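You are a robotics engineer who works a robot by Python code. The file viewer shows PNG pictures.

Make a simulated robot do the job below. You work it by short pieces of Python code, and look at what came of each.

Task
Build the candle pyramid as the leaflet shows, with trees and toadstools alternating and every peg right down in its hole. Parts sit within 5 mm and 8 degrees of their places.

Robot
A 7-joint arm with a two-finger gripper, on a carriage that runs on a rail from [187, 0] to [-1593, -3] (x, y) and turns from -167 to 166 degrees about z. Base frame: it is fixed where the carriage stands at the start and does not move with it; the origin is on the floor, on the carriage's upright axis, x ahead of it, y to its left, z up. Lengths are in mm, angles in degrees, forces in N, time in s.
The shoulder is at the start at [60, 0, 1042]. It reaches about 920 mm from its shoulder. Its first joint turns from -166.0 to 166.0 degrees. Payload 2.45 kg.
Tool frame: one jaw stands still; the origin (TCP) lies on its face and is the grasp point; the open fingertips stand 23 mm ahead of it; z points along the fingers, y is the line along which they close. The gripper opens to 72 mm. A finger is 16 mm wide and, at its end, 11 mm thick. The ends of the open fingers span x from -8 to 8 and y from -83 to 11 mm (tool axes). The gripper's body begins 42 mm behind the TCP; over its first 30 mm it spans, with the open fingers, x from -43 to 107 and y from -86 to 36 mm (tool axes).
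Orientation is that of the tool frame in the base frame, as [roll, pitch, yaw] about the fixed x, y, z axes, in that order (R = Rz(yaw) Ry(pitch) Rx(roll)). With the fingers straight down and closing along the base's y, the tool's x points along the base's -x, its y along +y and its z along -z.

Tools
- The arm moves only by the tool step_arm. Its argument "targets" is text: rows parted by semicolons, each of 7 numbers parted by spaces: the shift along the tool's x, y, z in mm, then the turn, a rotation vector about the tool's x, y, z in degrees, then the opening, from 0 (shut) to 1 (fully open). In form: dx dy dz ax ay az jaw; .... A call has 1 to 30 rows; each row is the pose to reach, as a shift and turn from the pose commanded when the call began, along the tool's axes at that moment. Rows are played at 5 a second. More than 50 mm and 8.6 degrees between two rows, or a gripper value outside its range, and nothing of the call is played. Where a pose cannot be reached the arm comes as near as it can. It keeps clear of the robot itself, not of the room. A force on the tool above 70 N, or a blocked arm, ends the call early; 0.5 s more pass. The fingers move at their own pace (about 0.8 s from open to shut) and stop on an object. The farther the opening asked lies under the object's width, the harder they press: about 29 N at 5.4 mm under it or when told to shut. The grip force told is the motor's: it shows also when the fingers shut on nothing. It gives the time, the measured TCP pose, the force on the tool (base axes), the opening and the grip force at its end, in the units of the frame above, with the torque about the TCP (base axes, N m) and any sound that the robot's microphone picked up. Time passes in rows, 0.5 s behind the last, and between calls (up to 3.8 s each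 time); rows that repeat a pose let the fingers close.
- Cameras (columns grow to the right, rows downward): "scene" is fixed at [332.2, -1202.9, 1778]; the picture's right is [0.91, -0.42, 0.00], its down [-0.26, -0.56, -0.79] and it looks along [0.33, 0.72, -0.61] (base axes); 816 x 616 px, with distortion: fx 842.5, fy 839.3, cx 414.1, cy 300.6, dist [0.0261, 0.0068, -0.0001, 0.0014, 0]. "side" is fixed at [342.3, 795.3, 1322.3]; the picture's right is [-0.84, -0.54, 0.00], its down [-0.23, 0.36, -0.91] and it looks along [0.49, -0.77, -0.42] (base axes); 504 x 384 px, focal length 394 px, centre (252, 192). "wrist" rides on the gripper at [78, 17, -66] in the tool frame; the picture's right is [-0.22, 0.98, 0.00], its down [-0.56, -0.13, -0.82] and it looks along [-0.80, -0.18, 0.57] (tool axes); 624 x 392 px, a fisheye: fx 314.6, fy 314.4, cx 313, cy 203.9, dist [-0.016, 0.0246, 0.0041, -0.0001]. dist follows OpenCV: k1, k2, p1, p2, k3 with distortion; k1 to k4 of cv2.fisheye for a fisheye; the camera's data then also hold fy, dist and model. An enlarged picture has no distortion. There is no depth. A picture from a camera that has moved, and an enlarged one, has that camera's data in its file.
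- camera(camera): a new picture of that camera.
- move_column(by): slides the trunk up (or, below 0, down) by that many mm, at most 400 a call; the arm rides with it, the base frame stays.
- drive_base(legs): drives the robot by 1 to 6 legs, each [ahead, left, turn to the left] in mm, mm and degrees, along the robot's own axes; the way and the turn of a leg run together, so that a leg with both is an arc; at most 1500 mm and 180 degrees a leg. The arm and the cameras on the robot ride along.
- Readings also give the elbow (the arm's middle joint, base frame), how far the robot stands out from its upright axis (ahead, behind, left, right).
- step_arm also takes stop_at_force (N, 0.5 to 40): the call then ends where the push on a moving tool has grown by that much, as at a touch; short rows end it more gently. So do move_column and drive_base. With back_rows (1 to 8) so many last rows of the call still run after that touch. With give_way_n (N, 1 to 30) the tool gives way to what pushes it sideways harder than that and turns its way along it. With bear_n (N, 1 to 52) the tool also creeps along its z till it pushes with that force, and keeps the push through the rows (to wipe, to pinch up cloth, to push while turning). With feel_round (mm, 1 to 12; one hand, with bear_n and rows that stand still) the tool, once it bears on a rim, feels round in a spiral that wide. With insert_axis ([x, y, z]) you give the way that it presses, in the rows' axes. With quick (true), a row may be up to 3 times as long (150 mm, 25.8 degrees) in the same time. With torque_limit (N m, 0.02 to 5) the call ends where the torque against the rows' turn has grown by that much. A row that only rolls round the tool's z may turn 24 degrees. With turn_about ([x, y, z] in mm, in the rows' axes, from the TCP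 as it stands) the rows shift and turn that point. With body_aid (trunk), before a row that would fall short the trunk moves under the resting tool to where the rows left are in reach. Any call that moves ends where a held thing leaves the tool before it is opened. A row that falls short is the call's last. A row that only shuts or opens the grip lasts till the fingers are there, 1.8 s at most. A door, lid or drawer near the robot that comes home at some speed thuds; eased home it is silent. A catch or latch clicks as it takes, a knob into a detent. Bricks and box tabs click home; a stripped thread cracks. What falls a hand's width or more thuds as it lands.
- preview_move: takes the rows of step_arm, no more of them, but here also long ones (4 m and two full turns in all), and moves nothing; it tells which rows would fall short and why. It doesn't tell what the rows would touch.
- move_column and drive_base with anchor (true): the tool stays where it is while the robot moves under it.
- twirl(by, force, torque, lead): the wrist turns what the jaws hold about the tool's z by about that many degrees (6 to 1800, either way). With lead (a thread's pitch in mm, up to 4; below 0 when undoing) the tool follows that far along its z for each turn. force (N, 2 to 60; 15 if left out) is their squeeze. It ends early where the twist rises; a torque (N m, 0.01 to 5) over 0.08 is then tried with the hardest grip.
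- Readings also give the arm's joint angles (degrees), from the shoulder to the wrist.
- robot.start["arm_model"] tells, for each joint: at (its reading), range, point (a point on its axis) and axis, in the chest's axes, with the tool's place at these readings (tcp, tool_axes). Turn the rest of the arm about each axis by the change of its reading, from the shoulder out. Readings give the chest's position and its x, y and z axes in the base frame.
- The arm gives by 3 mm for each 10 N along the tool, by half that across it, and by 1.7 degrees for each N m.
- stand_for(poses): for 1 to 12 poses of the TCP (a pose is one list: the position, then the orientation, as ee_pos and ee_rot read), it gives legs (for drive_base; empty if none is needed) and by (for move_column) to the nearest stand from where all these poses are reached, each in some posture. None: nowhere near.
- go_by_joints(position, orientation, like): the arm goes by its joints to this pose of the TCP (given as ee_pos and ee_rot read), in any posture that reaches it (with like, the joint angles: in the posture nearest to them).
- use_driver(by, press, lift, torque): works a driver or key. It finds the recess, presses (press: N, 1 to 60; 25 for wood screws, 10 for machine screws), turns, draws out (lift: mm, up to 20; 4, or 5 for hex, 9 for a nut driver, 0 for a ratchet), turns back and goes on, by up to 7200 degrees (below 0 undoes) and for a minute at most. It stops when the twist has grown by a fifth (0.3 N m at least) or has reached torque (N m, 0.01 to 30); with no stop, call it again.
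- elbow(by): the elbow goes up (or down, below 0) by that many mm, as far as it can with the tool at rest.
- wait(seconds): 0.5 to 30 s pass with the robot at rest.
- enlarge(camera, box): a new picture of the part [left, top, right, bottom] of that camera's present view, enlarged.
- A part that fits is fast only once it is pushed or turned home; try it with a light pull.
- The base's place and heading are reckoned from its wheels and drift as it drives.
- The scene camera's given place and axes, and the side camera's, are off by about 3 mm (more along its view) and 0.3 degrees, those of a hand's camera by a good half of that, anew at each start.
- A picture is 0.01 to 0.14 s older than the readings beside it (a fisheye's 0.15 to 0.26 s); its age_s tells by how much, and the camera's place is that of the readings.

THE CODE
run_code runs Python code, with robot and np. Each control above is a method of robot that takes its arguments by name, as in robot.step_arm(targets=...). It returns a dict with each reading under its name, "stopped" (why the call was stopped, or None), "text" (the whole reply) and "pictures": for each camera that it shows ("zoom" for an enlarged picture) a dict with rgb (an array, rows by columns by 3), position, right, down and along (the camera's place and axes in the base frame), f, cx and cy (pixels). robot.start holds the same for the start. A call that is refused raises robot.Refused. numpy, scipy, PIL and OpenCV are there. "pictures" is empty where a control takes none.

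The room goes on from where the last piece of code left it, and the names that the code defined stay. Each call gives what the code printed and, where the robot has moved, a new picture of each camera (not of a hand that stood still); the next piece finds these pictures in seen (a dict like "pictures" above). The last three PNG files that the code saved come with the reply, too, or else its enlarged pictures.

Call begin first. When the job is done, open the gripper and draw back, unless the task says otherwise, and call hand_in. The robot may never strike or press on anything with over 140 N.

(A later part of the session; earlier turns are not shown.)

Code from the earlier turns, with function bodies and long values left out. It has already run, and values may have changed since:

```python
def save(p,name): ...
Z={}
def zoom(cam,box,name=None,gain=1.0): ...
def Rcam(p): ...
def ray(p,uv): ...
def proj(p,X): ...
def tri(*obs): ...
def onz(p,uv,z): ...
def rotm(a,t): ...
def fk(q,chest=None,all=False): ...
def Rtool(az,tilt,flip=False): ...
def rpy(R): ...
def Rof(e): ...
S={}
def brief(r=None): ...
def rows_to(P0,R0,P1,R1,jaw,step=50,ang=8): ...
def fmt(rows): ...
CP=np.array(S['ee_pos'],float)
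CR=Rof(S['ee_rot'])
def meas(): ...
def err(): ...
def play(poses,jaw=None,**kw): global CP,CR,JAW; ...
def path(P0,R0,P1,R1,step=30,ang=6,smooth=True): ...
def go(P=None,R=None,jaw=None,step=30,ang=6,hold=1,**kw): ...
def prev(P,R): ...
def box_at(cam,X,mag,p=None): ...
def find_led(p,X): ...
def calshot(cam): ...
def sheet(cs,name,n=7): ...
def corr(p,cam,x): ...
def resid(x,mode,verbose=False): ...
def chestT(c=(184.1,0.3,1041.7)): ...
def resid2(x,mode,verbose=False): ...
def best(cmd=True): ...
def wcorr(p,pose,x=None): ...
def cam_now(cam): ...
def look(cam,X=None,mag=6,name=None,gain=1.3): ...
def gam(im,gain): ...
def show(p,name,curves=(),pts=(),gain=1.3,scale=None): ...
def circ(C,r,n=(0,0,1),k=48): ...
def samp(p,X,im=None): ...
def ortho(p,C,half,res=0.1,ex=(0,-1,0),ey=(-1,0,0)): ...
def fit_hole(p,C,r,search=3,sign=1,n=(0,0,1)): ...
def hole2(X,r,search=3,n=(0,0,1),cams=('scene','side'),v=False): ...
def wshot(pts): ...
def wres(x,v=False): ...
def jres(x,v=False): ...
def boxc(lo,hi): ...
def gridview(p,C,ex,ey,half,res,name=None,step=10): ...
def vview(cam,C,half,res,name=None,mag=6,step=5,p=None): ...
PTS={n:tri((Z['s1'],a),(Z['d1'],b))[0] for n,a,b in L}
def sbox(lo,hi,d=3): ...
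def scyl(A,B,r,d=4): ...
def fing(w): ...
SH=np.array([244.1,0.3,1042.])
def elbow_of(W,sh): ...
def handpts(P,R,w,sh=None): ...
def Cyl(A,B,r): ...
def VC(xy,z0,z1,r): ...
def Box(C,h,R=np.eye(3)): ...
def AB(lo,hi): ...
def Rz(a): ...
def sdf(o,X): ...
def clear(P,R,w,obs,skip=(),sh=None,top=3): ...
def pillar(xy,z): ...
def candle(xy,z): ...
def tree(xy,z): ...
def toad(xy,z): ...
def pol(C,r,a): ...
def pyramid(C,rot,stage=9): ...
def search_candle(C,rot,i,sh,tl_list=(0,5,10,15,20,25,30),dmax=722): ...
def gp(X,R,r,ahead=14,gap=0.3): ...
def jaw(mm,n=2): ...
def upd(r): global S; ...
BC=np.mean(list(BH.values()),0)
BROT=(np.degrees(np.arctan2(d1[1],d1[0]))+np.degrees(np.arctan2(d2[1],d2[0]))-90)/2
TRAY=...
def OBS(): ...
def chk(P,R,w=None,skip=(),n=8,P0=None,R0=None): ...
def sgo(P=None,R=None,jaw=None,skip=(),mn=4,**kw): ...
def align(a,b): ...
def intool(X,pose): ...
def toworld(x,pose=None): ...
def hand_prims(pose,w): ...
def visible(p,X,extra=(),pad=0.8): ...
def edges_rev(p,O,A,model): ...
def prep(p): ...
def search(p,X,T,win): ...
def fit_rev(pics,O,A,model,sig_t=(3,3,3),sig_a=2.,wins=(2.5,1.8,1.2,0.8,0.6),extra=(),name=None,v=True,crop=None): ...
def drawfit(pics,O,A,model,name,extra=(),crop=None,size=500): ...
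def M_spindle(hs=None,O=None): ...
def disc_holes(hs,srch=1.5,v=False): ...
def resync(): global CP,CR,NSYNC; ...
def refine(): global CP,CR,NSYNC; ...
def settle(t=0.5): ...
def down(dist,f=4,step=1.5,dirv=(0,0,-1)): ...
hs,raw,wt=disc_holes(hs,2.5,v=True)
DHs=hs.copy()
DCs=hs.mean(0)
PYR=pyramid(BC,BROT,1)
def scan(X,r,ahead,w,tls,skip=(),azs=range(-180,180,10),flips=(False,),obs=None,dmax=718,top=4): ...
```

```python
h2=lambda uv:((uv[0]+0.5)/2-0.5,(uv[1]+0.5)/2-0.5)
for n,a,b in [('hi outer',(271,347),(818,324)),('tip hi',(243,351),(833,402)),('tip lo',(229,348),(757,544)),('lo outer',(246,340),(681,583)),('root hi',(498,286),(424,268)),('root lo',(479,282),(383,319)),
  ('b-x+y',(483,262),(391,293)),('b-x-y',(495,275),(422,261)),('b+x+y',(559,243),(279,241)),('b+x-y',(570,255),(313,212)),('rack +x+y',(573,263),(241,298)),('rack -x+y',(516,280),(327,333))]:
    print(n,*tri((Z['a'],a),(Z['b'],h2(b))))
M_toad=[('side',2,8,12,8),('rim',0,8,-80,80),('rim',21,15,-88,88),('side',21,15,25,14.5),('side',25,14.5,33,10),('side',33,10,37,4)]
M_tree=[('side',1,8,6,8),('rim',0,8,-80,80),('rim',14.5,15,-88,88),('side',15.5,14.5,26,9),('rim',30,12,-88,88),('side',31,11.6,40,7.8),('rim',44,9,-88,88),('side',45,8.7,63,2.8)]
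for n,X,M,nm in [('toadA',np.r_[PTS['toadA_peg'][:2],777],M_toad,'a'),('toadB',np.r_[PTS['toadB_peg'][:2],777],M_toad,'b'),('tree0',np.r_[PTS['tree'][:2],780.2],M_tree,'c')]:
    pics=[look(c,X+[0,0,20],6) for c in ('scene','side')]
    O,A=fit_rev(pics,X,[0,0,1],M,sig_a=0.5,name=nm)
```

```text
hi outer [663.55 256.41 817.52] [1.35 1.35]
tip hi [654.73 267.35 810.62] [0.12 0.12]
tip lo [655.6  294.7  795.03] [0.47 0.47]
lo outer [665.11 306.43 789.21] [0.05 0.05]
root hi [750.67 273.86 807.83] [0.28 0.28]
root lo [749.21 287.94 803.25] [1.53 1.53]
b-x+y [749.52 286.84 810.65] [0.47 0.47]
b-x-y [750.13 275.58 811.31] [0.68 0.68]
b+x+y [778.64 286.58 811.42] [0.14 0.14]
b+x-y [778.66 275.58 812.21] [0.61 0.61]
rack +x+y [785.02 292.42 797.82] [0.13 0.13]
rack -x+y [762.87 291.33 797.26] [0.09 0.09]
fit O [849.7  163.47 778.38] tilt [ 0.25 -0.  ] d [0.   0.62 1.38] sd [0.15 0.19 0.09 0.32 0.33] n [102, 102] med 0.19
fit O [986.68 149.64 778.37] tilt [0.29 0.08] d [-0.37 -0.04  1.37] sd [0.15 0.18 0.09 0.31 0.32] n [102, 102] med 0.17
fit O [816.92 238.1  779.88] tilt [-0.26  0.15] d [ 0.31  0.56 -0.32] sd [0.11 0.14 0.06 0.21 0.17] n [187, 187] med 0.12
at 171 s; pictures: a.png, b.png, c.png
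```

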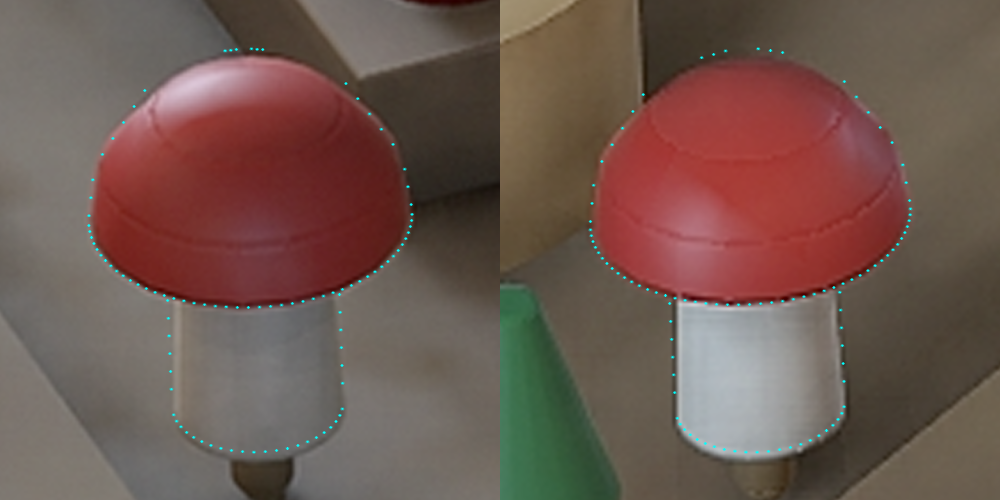

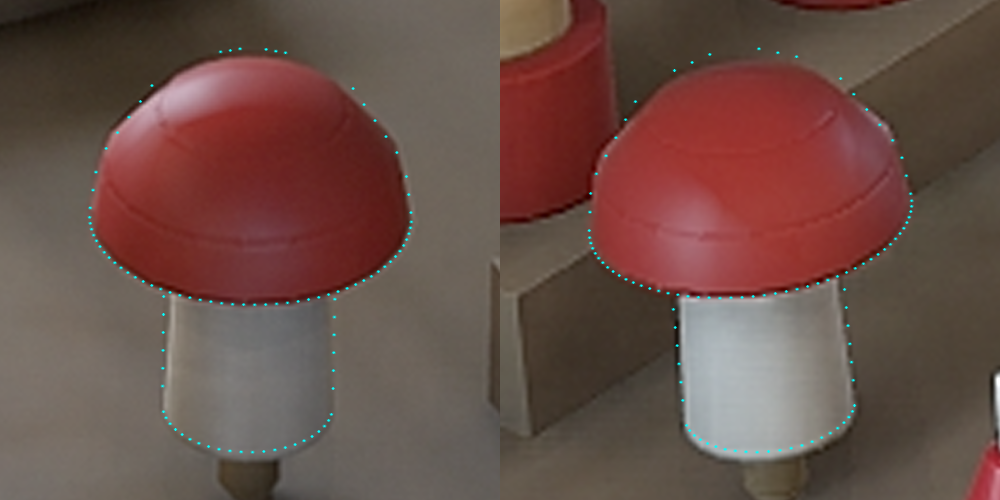

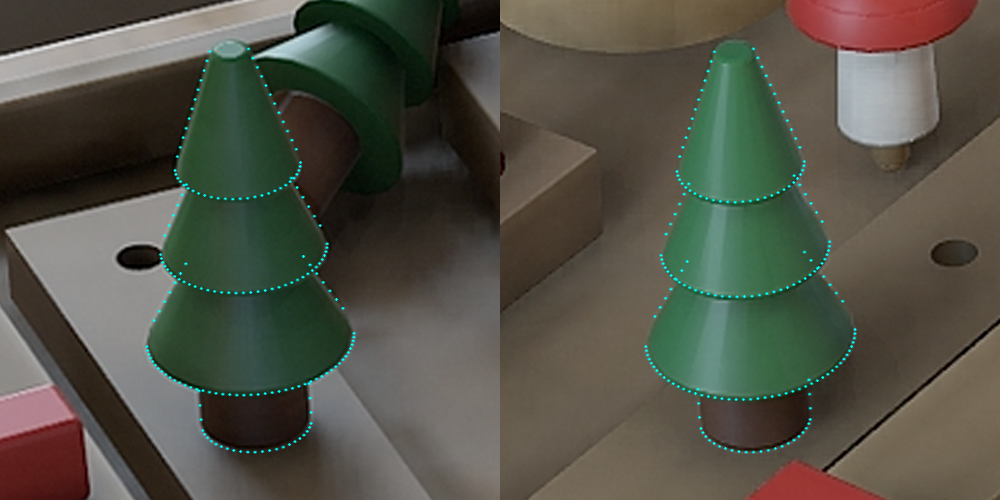

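```python
M_toad=[('side',1,7.95,12,7.4),('rim',0,8,-80,80),('rim',22,15,-88,88),('side',22,15,28,14),('side',28,14,35,9)]
M_tree=[('side',1,8,6,8),('rim',0,8,-80,80),('rim',14,15,-88,88),('side',15,14.5,26,8.6),('rim',29.7,12,-88,88),('side',31,11.5,40,7.3),('rim',43.7,9,-88,88),('side',45,8.6,63,2.3)]
BLY=[281.2-74*i for i in range(6)]
del TRAY['blades']
Rb=rotm([1,0,0],np.radians(-30))
for i,y in enumerate(BLY): TRAY['B%d'%i]=[AB((749,y-6,797),(779,y+6,811.7)),Box((680,y,803.5),(26,29.5,1.5),Rb),Box((727,y,803.5),(23,19,1.5),Rb)]
TRAY['racks'][-1]=AB((762.5,-103,768),(785.3,293,797.6))
FIG={}
for n,X,M in [('toadA',np.r_[PTS['toadA_peg'][:2],777.8],M_toad),('toadB',np.r_[PTS['toadB_peg'][:2],777.8],M_toad),('tree0',np.r_[PTS['tree'][:2],780.2],M_tree)]:
    pics=[look(c,X+[0,0,20],6) for c in ('scene','side')]
    FIG[n]=fit_rev(pics,X,[0,0,1],M,sig_a=0.1)[0]
Xg=FIG['toadA']+[0,0,22]
for az in (-10,0,10):
    Rg=Rtool(az,20); print(az,clear(gp(Xg,Rg,15,14,2),Rg,40,OBS(),skip=('toadA',)))
Rg=Rtool(0,20); Pg=gp(Xg,Rg,15,14,0)
sgo(Pg+2*Rg[:,1]+[0,0,90],Rg,jaw=40/72); settle(); sgo(Pg+2*Rg[:,1]+[0,0,25],mn=1.5); settle(); sgo(Pg+2*Rg[:,1],mn=1.5,step=6); settle(); brief(); print(best()[0]-CP)
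def wfit(O,A,M,name='a',mag=2.5,at=15,sig_t=(1,1,1),sig_a=0.3):
    p=look('wrist',O+at*np.array(A),mag); O2,A2=fit_rev([p],O,A,M,sig_t=sig_t,sig_a=sig_a,name=name,wins=(1.8,1.2,0.8,0.5)); return O2,A2,p
O,A,p=wfit(FIG['toadA'],[0,0,1],M_toad); print('in tool',intool(O+22*A,p['pose']))
```

```text
fit O [849.79 163.33 777.48] tilt [0.01 0.03] d [ 0.09  0.48 -0.32] sd [0.08 0.09 0.07 0.1  0.1 ] n [98, 98] med 0.09
fit O [986.85 149.64 777.46] tilt [0.01 0.01] d [-0.21 -0.04 -0.34] sd [0.09 0.09 0.07 0.1  0.1 ] n [98, 98] med 0.08
fit O [816.76 238.24 780.26] tilt [-0.04  0.  ] d [0.15 0.7  0.06] sd [0.07 0.08 0.06 0.09 0.09] n [187, 187] med 0.12
-10 (579, [(10.5, 'mov', 'racks'), (15.4, 'fix', 'racks'), (17.6, 'body', 'tree0')])
0 (571, [(15.1, 'fix', 'racks'), (15.1, 'mov', 'racks'), (15.4, 'cam', 'B1')])
10 (566, [(11.2, 'fix', 'racks'), (15.3, 'cam', 'B1'), (16.9, 'cam', 'B1')])
t 179.5 pos [845.7 178.  813.4] rot [-179.8   19.8 -180. ] F [0.2 0.8 0.3] M [-0.03  0.02  0.03] w 39.8 g 0.0 stop None
[ 0.31 -1.14 -0.05]
fit O [850.14 162.62 777.63] tilt [0.07 0.07] d [ 0.35 -0.71  0.15] sd [0.52 0.22 0.37 0.24 0.27] n [82] med 0.05
in tool [ -0.1  -16.15  13.85]
at 180 s; pictures: scene, wrist, side, a.png
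```

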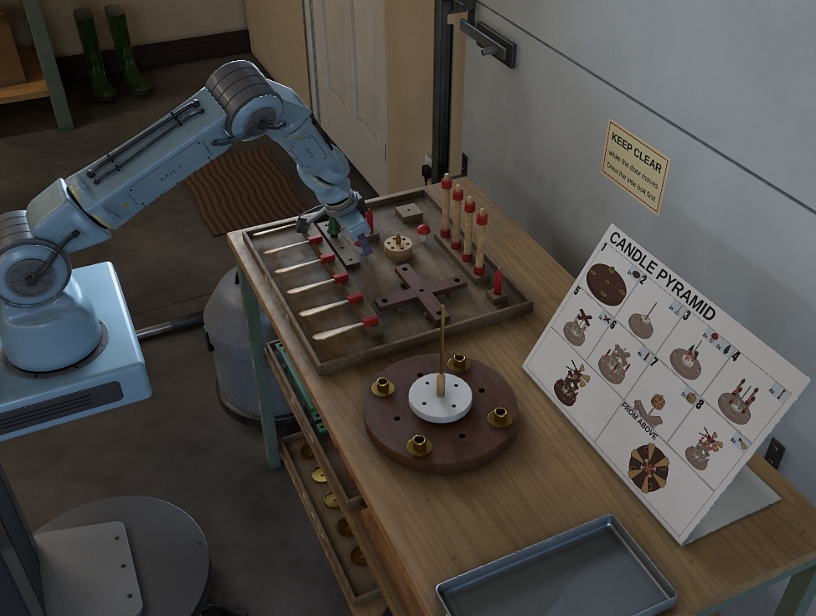

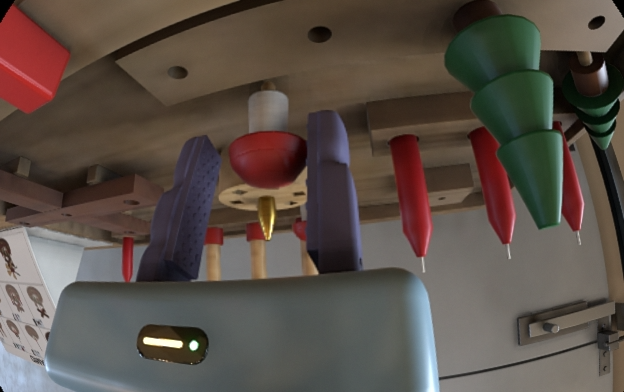

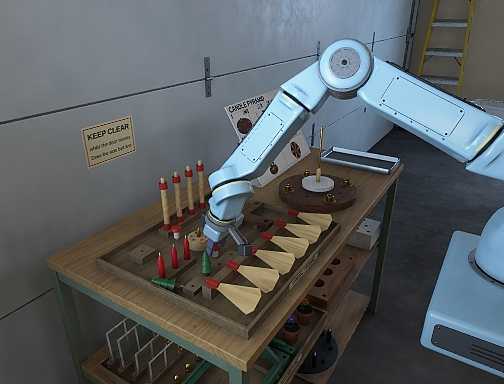

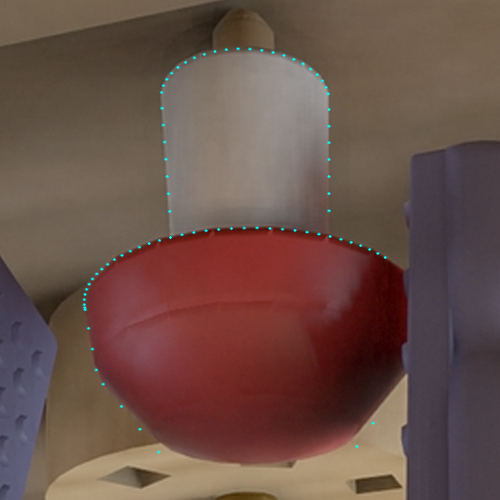

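```python
go(CP-0.9*CR[:,1]); settle(); jaw(33,2); 
play([(CP,CR,w/72) for w in (31.5,30,28.5,27,26.5,26.5)]); brief()
del TRAY['toadA']
go(CP+[0,0,5],step=2.5); go(CP+[0,0,60],step=15); settle(); brief()
def inhand(O,A,M,name='a',cams=('scene','side','wrist'),at=15,sig_a=3,sig_t=(2,2,2),wins=(2.5,1.8,1.2,0.8,0.6),mag=2.5,extra=()):
    pics=[look(c,O+at*np.array(A),6 if c!='wrist' else mag) for c in cams]
    O,A=fit_rev(pics,O,A,M,sig_t=sig_t,sig_a=sig_a,name=name,wins=wins,extra=extra); pose=best()
    return O,A,intool(O,pose),pose[1].T@A
o_t=np.array([0,-15,14.])-22*(CR.T@[0,0,1.])
O,A,o_t,a_t=inhand(toworld(o_t),[0,0,1],M_toad); print(o_t,a_t)
```

```text
t 182.9 pos [845.5 179.3 812.1] rot [-179.8   19.8 -180. ] F [ 0.4 -0.5 -0.1] M [-0.01 -0.02 -0.03] w 26.1 g 0.0 stop None
t 186.0 pos [845.4 177.5 877. ] rot [-179.8   19.8 -180. ] F [-1.  -0.7  0.1] M [ 0.01 -0.01  0.01] w 26.1 g 0.1 stop None
fit O [847.51 163.19 842.7 ] tilt [ 1.4  -1.86] d [-2.7   0.62  1.09] sd [0.32 0.26 0.26 0.71 0.7 ] n [44, 60, 71] med 0.05
[  9.64 -14.33  32.75] [-0.36 -0.04 -0.93]
at 186 s; pictures: scene, wrist, side, a.png
```

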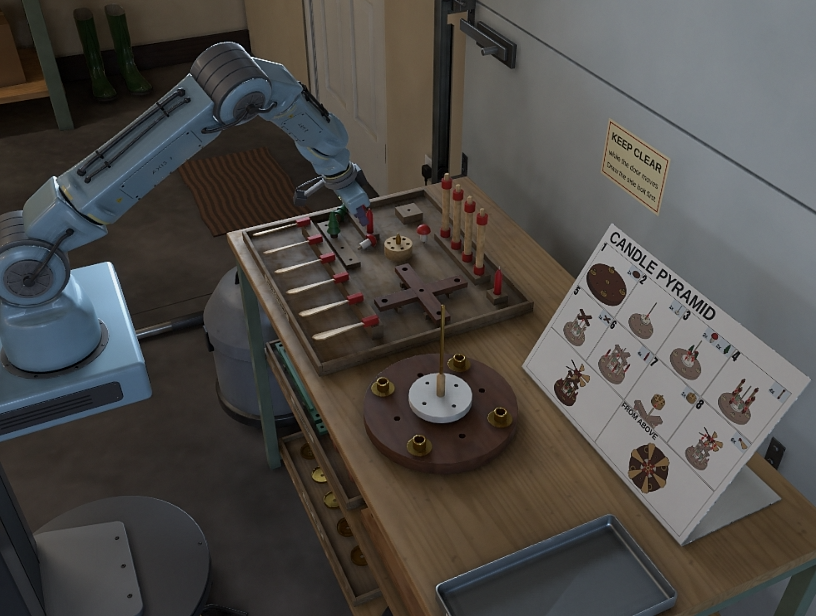

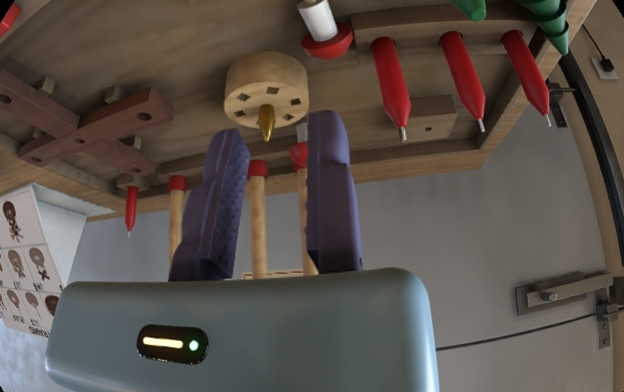

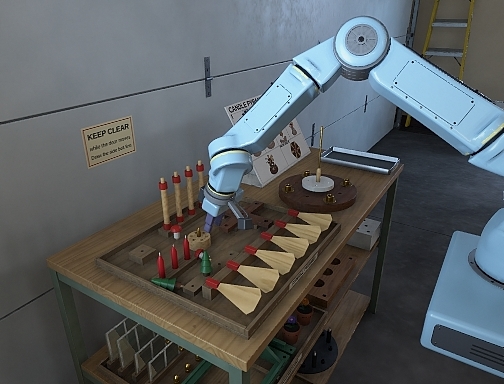

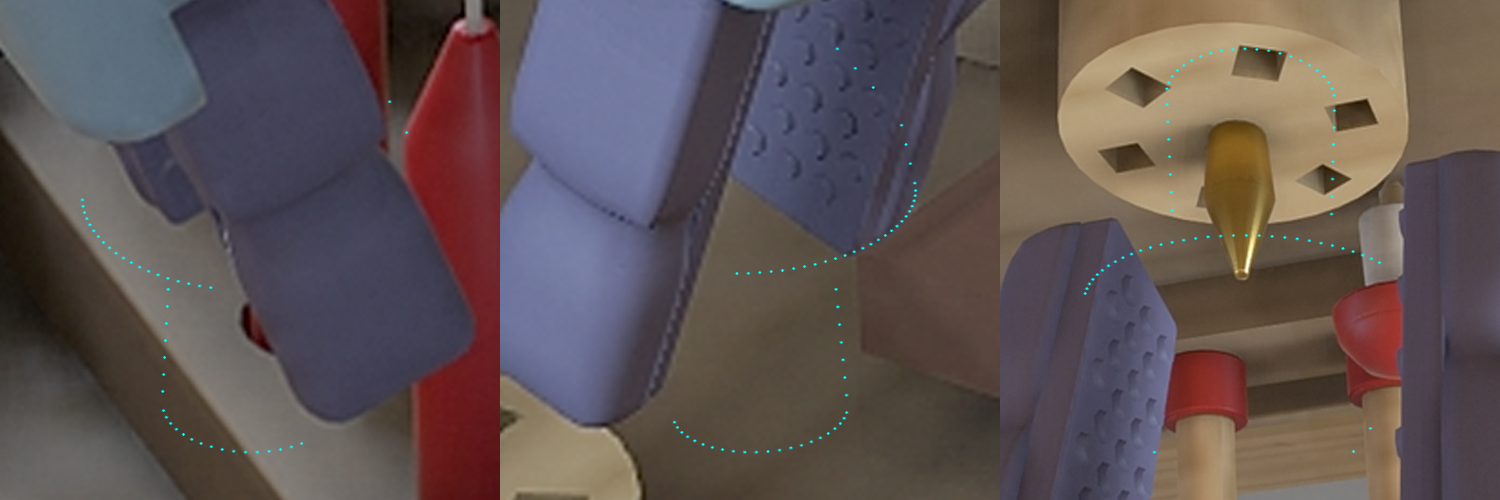

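```python
go(CP+[-60,-30,90]); sgo((650,-50,1100),Rtool(0,10),jaw=44/72); settle()
X=np.array([865,172,780.])
look('scene',X,6,'a'); look('side',X,6,'b'); show(Z['b'],'b',scale=2)
```

```text
at 191 s; pictures: scene, wrist, side, a.png, b.png
```

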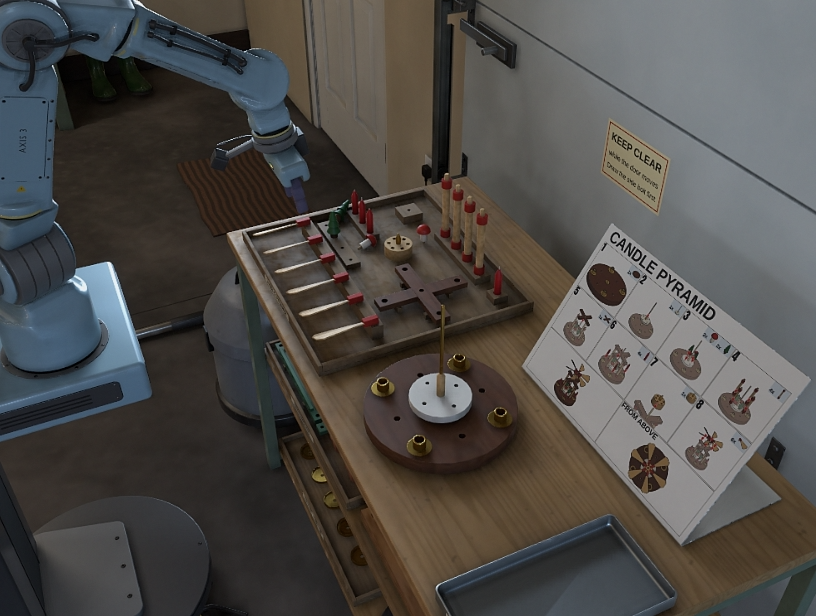

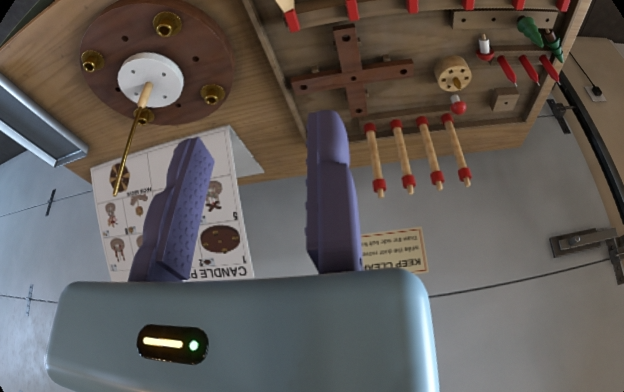

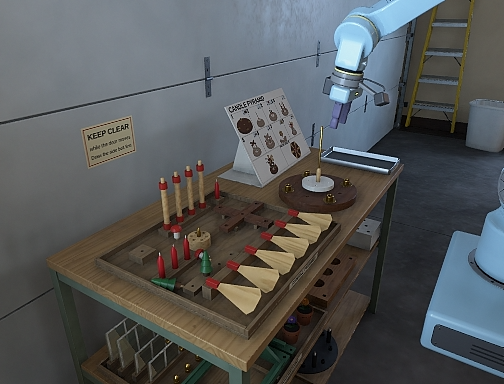

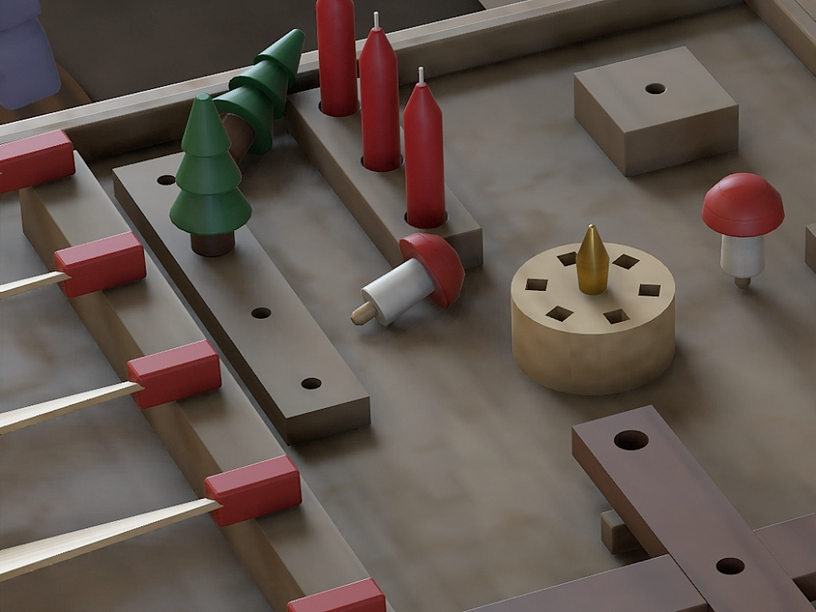

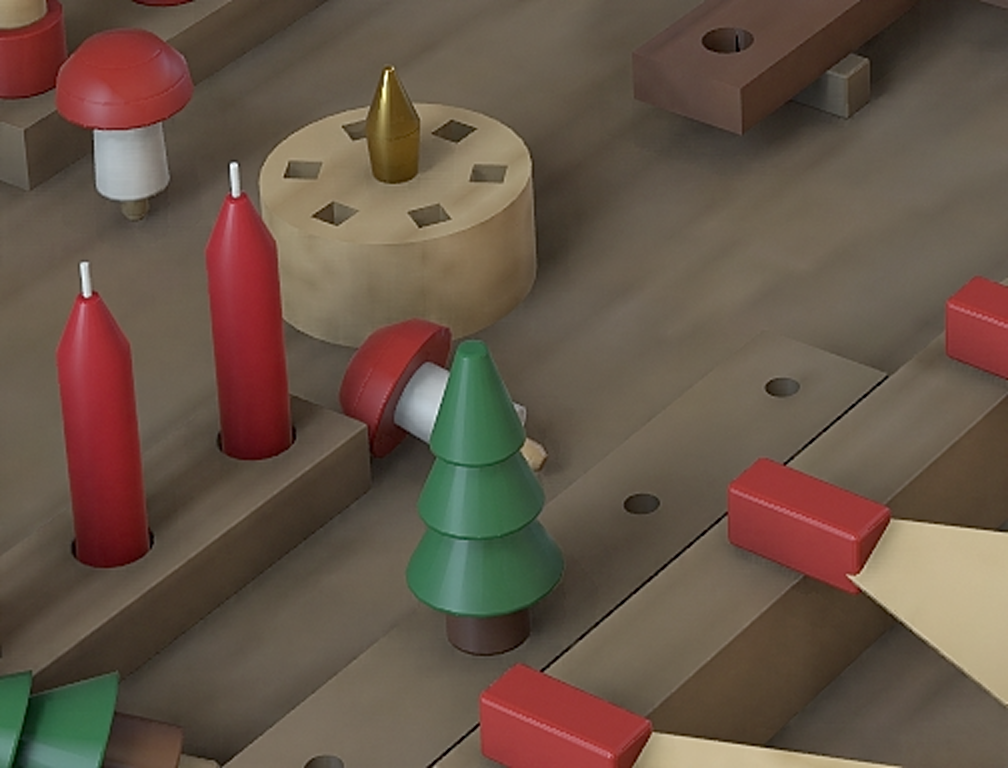

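```python
tip,e=tri((Z['a'],(355,320)),(Z['b'],h2((543,461)))); print(tip,e)
c0=onz(Z['a'],(428,272),781.8); print(c0)
A0=(c0-tip)/np.linalg.norm(c0-tip); O0=c0-22*A0
M_toadL=[('side',1,7.95,17,7.2),('rim',0,8,-180,170),('side',22,15,28,14),('side',28,14,35,9),('rim',22,15,-110,110),('side',-7,3,-3,3)]
pics=[look(c,O0+10*A0,6) for c in ('scene','side')]
OA,AA=fit_rev(pics,O0,A0,M_toadL,sig_a=6,name='a',extra=TRAY['tree0']); print(OA,AA,np.degrees(np.arctan2(AA[1],AA[0])),np.degrees(np.arcsin(AA[2])))
for n,a,b in [('candle rack -x-y top',(441,240),(368,424)),('+x-y top',(482,229),(297,392))]: print(n,*tri((Z['a'],a),(Z['b'],h2(b))))
TRAY['toadA']=[Cyl(OA-10*AA,OA,3),Cyl(OA,OA+22*AA,8),Cyl(OA+22*AA,OA+32*AA,15),Cyl(OA+22*AA,OA+38*AA,10)]
def Rlying(A,theta,camtop=False):
    """tool frame for a lying part with up-axis A: jaws close level, theta between tool z and -A; camera on the peg side unless camtop"""
    A=np.array(A,float); y=np.cross([0,0,1],A); y/=np.linalg.norm(y); n=np.cross(y,A); n*=-np.sign(n[2])
    z=-np.cos(np.radians(theta))*A+np.sin(np.radians(theta))*n
    x=np.cross(y,z)
    if (x@A>0)!=camtop: y=-y
    return np.stack([np.cross(y,z),y,z],1)
for th in (35,40,45,50,55,60,65,70,80,90):
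    R=Rlying(AA,th)
    print(th,round(np.degrees(np.arccos(-R[2,2]))),'cap',clear(gp(OA+23*AA,R,15,16,1),R,36,OBS(),skip=('toadA',),top=2),'stem',clear(gp(OA+8*AA,R,8,17,1),R,24,OBS(),skip=('toadA',),top=2))
```

```text
[848.68 181.19 773.3 ] [0.32 0.32]
[879.85 187.06 781.8 ]
fit O [858.37 182.37 776.94] tilt [54.22 12.02] d [-0.6  -0.76  0.84] sd [0.12 0.2  0.18 0.58 0.57] n [147, 78] med 0.1
[858.37 182.37 776.94] [0.95 0.21 0.25] 12.49969369663857 14.252123675787551
candle rack -x-y top [885.19 197.24 782.65] [5.77 5.77]
+x-y top [902.33 197.62 783.44] [4.59 4.59]
35 41 cap (800, [(-6.7, 'fix', 'racks'), (-6.2, 'fix', 'C3')]) stem (786, [(-3.1, 'body', 'hub0'), (-3.0, 'fix', 'C3')])
40 36 cap (785, [(-6.5, 'fix', 'racks'), (-6.2, 'fix', 'C3')]) stem (772, [(-3.1, 'body', 'C3'), (-3.0, 'fix', 'C3')])
45 31 cap (770, [(-7.0, 'fix', 'racks'), (-6.1, 'fix', 'C3')]) stem (756, [(-3.4, 'body', 'C3'), (-3.0, 'fix', 'C3')])
50 26 cap (754, [(-6.7, 'fix', 'racks'), (-6.1, 'fix', 'C3')]) stem (740, [(-3.0, 'fix', 'C3'), (-2.3, 'body', 'C3')])
55 21 cap (738, [(-7.3, 'fix', 'racks'), (-6.2, 'fix', 'C3')]) stem (723, [(-1.5, 'body', 'C3'), (-1.4, 'fix', 'C3')])
60 16 cap (721, [(-7.3, 'fix', 'racks'), (-6.2, 'fix', 'C3')]) stem (707, [(-1.4, 'body', 'C3'), (-0.3, 'body', 'C3')])
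65 11 cap (704, [(-7.9, 'fix', 'racks'), (-5.8, 'fix', 'C3')]) stem (689, [(-1.7, 'body', 'C3'), (2.1, 'fix', 'racks')])
70 6 cap (687, [(-7.4, 'fix', 'racks'), (-2.6, 'fix', 'C3')]) stem (672, [(0.6, 'body', 'C3'), (2.8, 'fix', 'racks')])
80 4 cap (653, [(-7.7, 'fix', 'racks'), (-1.2, 'body', 'C3')]) stem (638, [(3.3, 'fix', 'racks'), (4.3, 'fix', 'trayfloor')])
90 14 cap (619, [(-6.8, 'fix', 'racks'), (0.9, 'fix', 'C3')]) stem (605, [(2.5, 'fix', 'racks'), (3.0, 'fix', 'trayfloor')])
at 191 s; pictures: a.png
```

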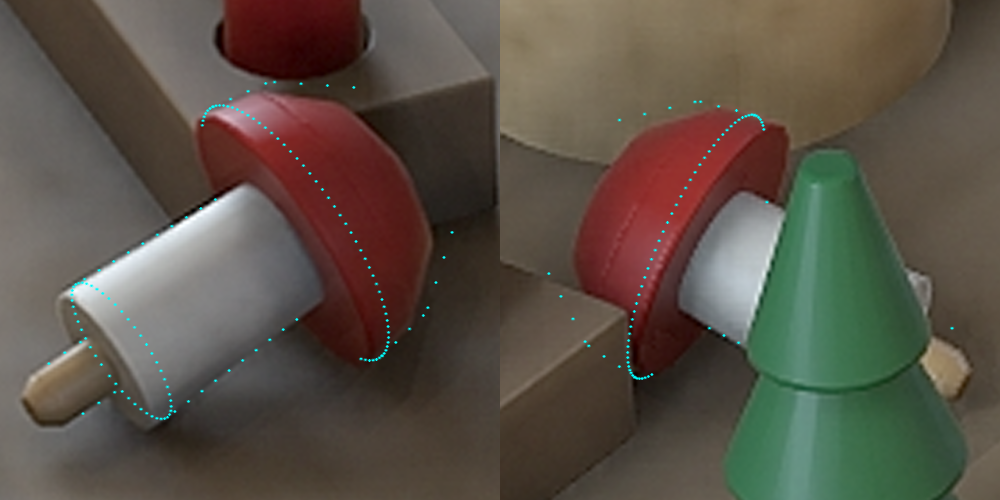

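```python
el=np.radians(17.6); azr=np.radians(9); A0=np.array([np.cos(el)*np.cos(azr),np.cos(el)*np.sin(azr),np.sin(el)])
O0=onz(Z['a'],(374,306),775.4); print(O0)
pics=[look(c,O0+10*A0,6) for c in ('scene','side')]
OA,AA=fit_rev(pics,O0,A0,M_toadL,sig_a=4,name='a',extra=TRAY['tree0'],wins=(1.5,1.2,0.8,0.6)); print(OA,AA,np.degrees(np.arctan2(AA[1],AA[0])),np.degrees(np.arcsin(AA[2])))
print(onz(Z['b'],h2((368,424)),782),onz(Z['b'],h2((370,486)),768),onz(Z['a'],(482,229),782),onz(Z['a'],(482,266),768),onz(Z['a'],(289,94),782))
```

```text
[857.44 183.97 775.4 ]
fit O [856.73 183.41 775.32] tilt [53.98  8.06] d [-0.72 -0.55 -0.08] sd [0.11 0.16 0.13 0.41 0.42] n [147, 72] med 0.13
[856.73 183.41 775.32] [0.94 0.14 0.3 ] 8.491898925191471 17.72700580815789
[877.81 199.73 782.  ] [877.29 201.03 768.  ] [908.34 204.38 782.  ] [906.8  201.61 768.  ] [878.68 320.1  782.  ]
at 191 s; pictures: a.png
```

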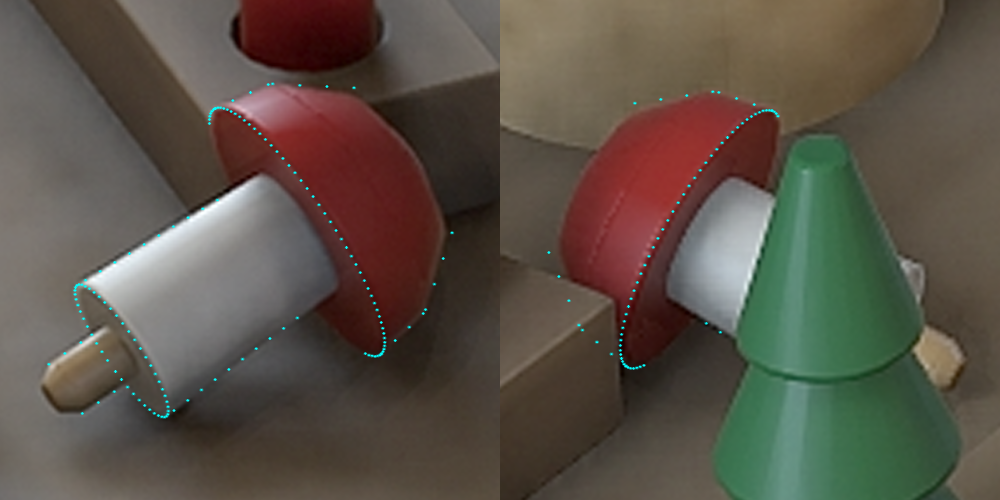

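```python
TRAY['racks'][1]=AB((877,200.5,768),(907,318.5,783.5))
TRAY['toadA']=[Cyl(OA-10*AA,OA,3),Cyl(OA,OA+22*AA,8),Cyl(OA+22*AA,OA+32*AA,15),Cyl(OA+22*AA,OA+38*AA,10)]
for th in (75,80,85,90):
    R=Rlying(AA,th); print(th,clear(gp(OA+8*AA,R,8,17.5,1.2),R,24,OBS(),skip=('toadA',),top=4))
Rg=Rlying(AA,82); Pg=gp(OA+7.5*AA,Rg,8,17.5,0)
print(clear(Pg,Rg,24,{'cap':TRAY['toadA'][2:]}))
sgo(Pg+1.5*Rg[:,1]-110*Rg[:,2],Rg,jaw=24/72); settle(); sgo(Pg+1.5*Rg[:,1]-25*Rg[:,2],mn=1); settle()
O,A,p=wfit(OA,AA,M_toadL); print('in tool',intool(O+7.5*A,p['pose']))
```

```text
75 (642, [(3.9, 'fix', 'trayfloor'), (3.9, 'mov', 'trayfloor'), (6.2, 'fix', 'racks'), (8.9, 'fix', 'table')])
80 (625, [(3.2, 'fix', 'trayfloor'), (3.2, 'mov', 'trayfloor'), (5.9, 'fix', 'racks'), (8.2, 'fix', 'table')])
85 (609, [(2.5, 'fix', 'trayfloor'), (2.5, 'mov', 'trayfloor'), (5.5, 'fix', 'racks'), (7.5, 'fix', 'table')])
90 (593, [(1.9, 'fix', 'trayfloor'), (1.9, 'mov', 'trayfloor'), (2.1, 'cam', 'B1'), (5.3, 'fix', 'racks')])
(618, [(3.6, 'fix', 'cap'), (4.5, 'fix', 'cap'), (5.0, 'mov', 'cap')])
fit O [857.6 183.4 775.9] tilt [53.97  8.27] d [ 0.88 -0.01  0.59] sd [0.45 0.12 0.42 0.26 0.28] n [107] med 0.08
in tool [ -0.51 -10.02  42.05]
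at 197 s; pictures: scene, wrist, side, a.png
```

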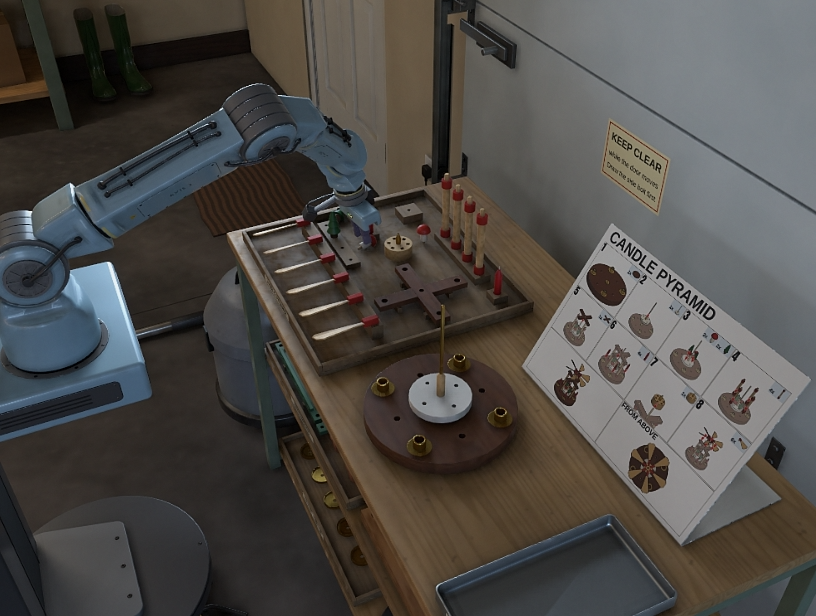

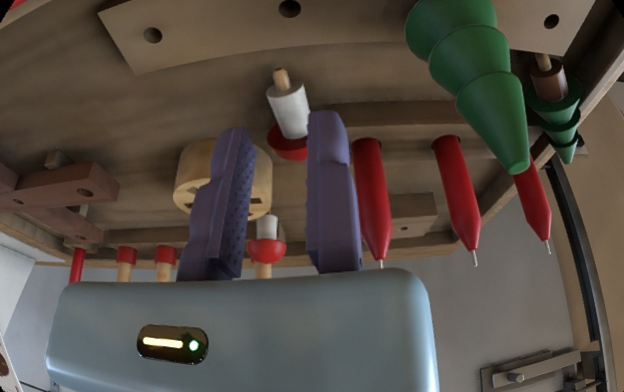

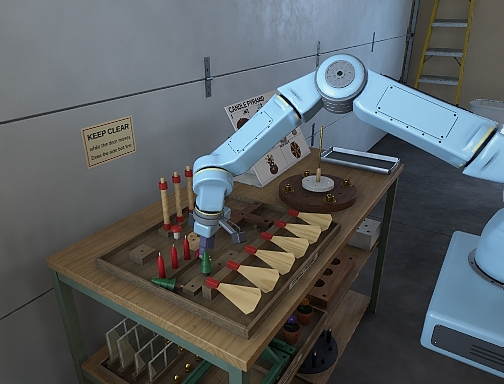

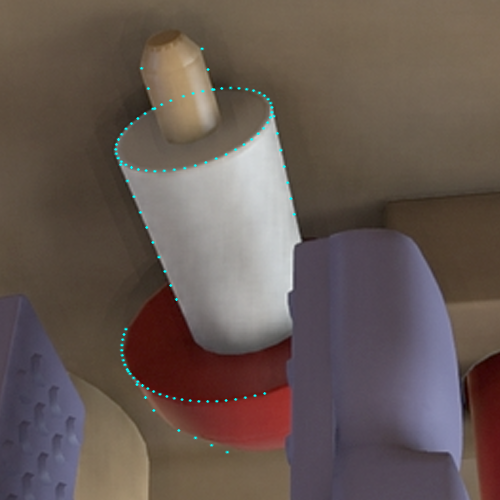

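```python
go(Pg+0.5*Rg[:,1],step=5,stop_at_force=6); settle(); jaw(12,3); brief()
if S['grip_force']>5:
    del TRAY['toadA']; pose0=best(); o_t=intool(OA,pose0); a_t=pose0[1].T@AA
    go(CP-10*CR[:,2]+[-1,-1,0],step=4); go(CP+[-5,-5,50],step=15); settle(); brief()
    O,A,o_t,a_t=inhand(toworld(o_t),CR@a_t,M_toadL,at=10); print(o_t,a_t)
```

```text
t 200.5 pos [859.3 192.9 793.7] rot [ 179.9    9.7 -171.8] F [ 0.5  0.7 -0.3] M [0.01 0.01 0.02] w 14.2 g 11.3 stop None
t 203.9 pos [852.3 185.6 853.9] rot [ 179.9    9.7 -171.8] F [-0.4  0.  -0.9] M [-0.01  0.02 -0.02] w 14.2 g 11.8 stop None
fit O [849.08 177.8  835.93] tilt [54.19  7.37] d [-0.35  1.1   0.4 ] sd [0.09 0.11 0.1  0.41 0.37] n [63, 59, 45] med 0.09
[ 7.6  -7.63 17.67] [-0.99 -0.01 -0.13]
at 204 s; pictures: scene, wrist, side, a.png
```

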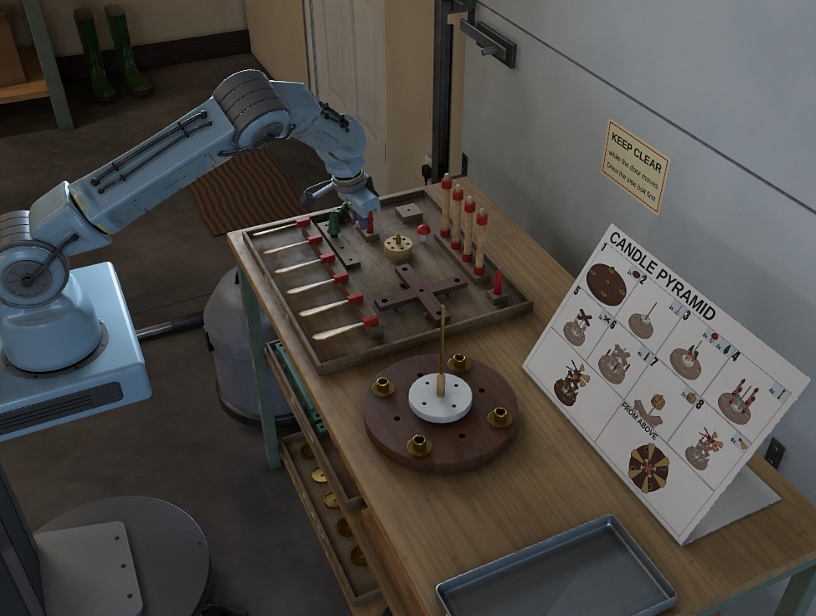

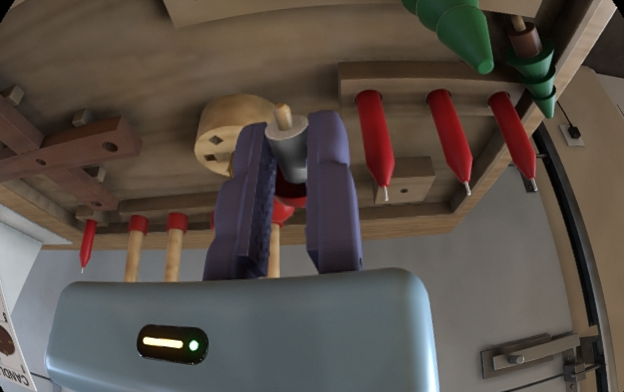

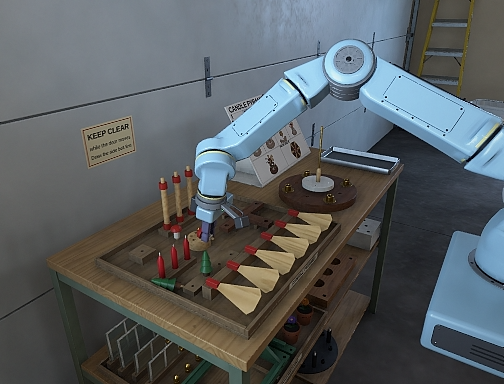

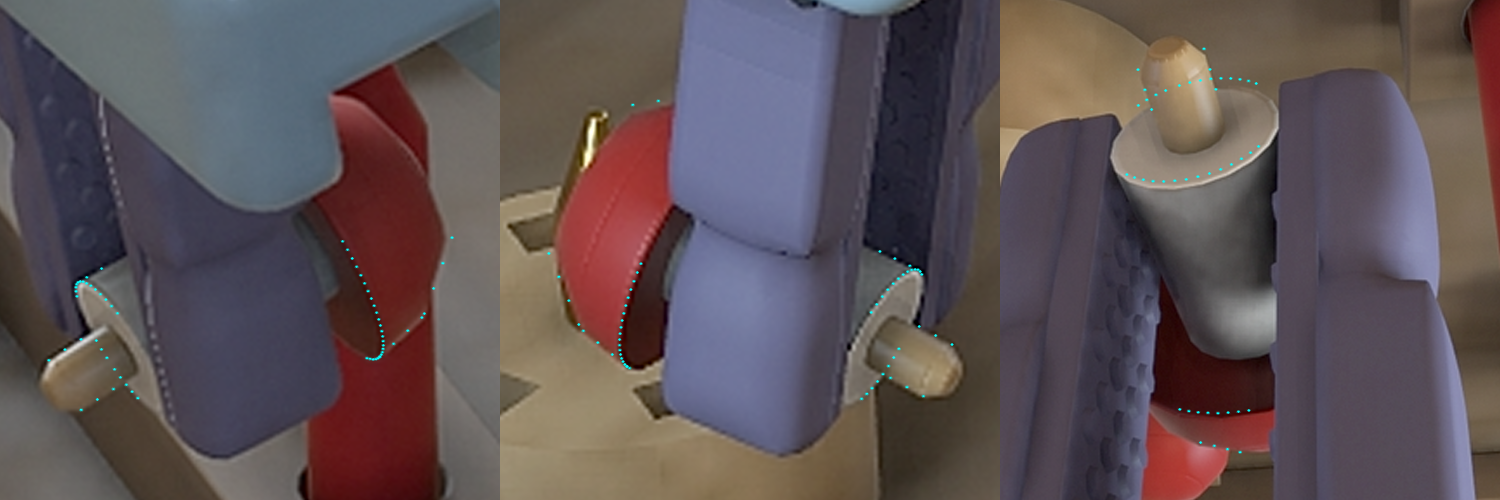

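```python
def lay(o_t,a_t,xy,heading,z0,hold_z=870):
    A=CR@a_t; R=Rz(heading-np.degrees(np.arctan2(A[1],A[0])))@CR
    P=np.r_[xy,z0]-R@o_t
    print('end clearance',clear(P,R,24,OBS()))
    sgo([CP[0],CP[1],max(CP[2],hold_z)]); sgo([P[0],P[1],CP[2]],R,ang=8); settle(); sgo(P+[0,0,4],mn=2,step=15); settle()
    down(5,2.5,step=1)
    return P,R
lay(o_t,a_t,(835,48),90,775.3,900)
O1,A1=toworld(o_t),CR@a_t
jaw(24,3); go(CP+1.5*CR[:,1]); go(CP-40*CR[:,2],step=10); sgo(CP+[-40,-40,110]); settle()
pics=[look(c,O1+10*A1,6) for c in ('scene','side')]
OA,AA=fit_rev(pics,O1,A1,M_toadL,sig_a=4,name='a'); print(OA,AA,np.degrees(np.arctan2(AA[1],AA[0])),np.degrees(np.arcsin(AA[2])))
```

```text
end clearance (588, [(1.9, 'fix', 'trayfloor'), (1.9, 'mov', 'trayfloor'), (6.9, 'fix', 'table')])
  >> stopped in row 5: the force on the tool changed by as much as was asked; the commanded pose now lies on the row's line, as far along as the tool got
went 3.83 F [0.8, 0.6, 0.0] stop stopped in row 5: the force on the tool changed by as much as was asked; the commanded pose now lies on the row's line, as far along as the tool got
fit O [835.33  47.87 775.63] tilt [-0.27 54.87] d [ 0.25 -0.16  0.13] sd [0.1  0.12 0.1  0.36 0.3 ] n [147, 139] med 0.07
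[835.33  47.87 775.63] [-0.    0.96  0.29] 90.28017800446071 16.7439461225861
at 218 s; pictures: scene, wrist, side, a.png
```

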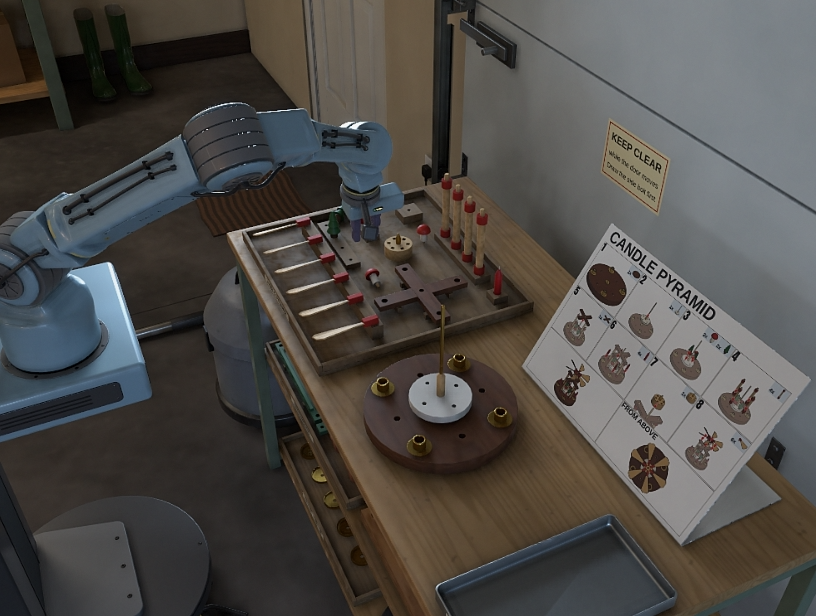

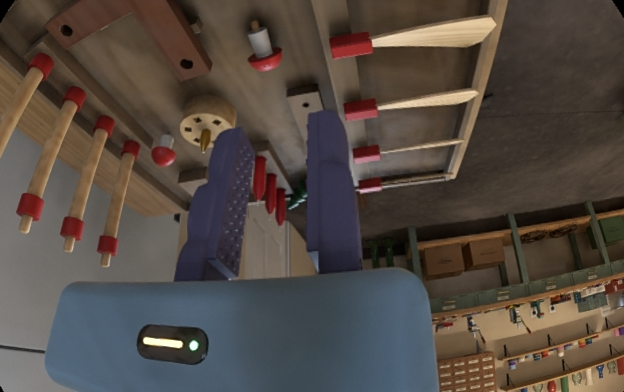

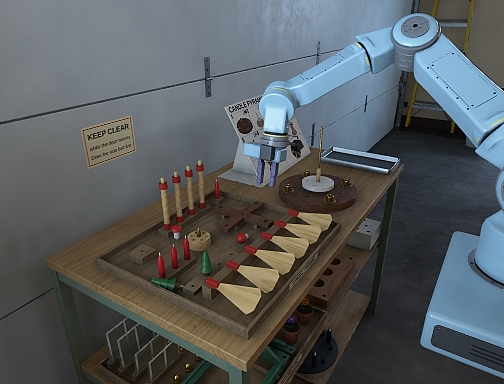

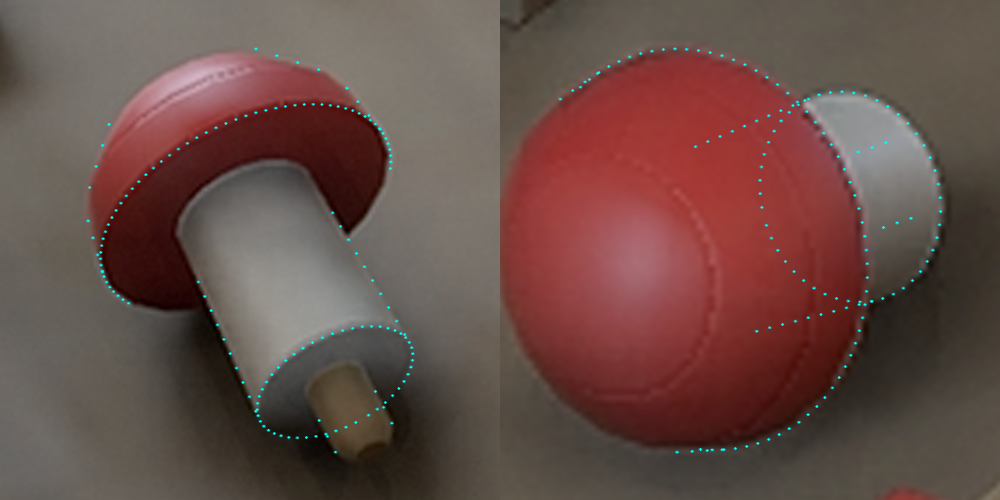

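```python
def toadL(O,A): return [Cyl(O-10*A,O,3),Cyl(O,O+22*A,8),Cyl(O+22*A,O+32*A,15),Cyl(O+22*A,O+38*A,10)]
TRAY['toadA']=toadL(OA,AA)
for th in (20,25,30):
    R=Rlying(AA,th); print(th,clear(gp(OA+22*AA,R,15,16,1),R,38,OBS(),skip=('toadA',),top=5))
Rg=Rlying(AA,24); Pg=gp(OA+22*AA,Rg,15,16,0)
sgo(Pg+1.5*Rg[:,1]+[0,10,100],Rg,jaw=38/72,ang=6); settle(); sgo(Pg+1.5*Rg[:,1]+[0,5,20],mn=1); settle(); sgo(Pg+1.5*Rg[:,1],mn=1,step=5,stop_at_force=6); settle(); brief(); print(S['joint angles'])
O,A,p=wfit(OA,AA,M_toad); print('in tool',intool(O+22*A,p['pose']))
```

```text
20 (634, [(2.3, 'arm', 'tree0'), (3.0, 'fix', 'trayfloor'), (3.0, 'mov', 'trayfloor'), (5.0, 'body', 'hub0'), (5.8, 'body', 'racks')])
25 (627, [(3.0, 'fix', 'trayfloor'), (3.0, 'mov', 'trayfloor'), (8.0, 'fix', 'table'), (8.0, 'mov', 'table'), (8.7, 'body', 'racks')])
30 (621, [(3.0, 'fix', 'trayfloor'), (3.0, 'mov', 'trayfloor'), (8.0, 'fix', 'table'), (8.0, 'mov', 'table'), (11.9, 'body', 'B2')])
t 225.9 pos [818.3  81.4 792.8] rot [179.7 -49.2 -89.2] F [ 0.7 -0.8 -0.5] M [0.   0.   0.01] w 38.4 g 0.1 stop None
[-9.0, 70.9, 21.6, 75.3, -96.5, 95.9, -58.1]
fit O [836.23  48.59 775.34] tilt [-0.38 54.9 ] d [ 0.91  0.72 -0.29] sd [0.21 0.18 0.59 0.26 0.25] n [85] med 0.05
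in tool [ -0.94 -17.37  15.68]
at 226 s; pictures: scene, wrist, side, a.png
```

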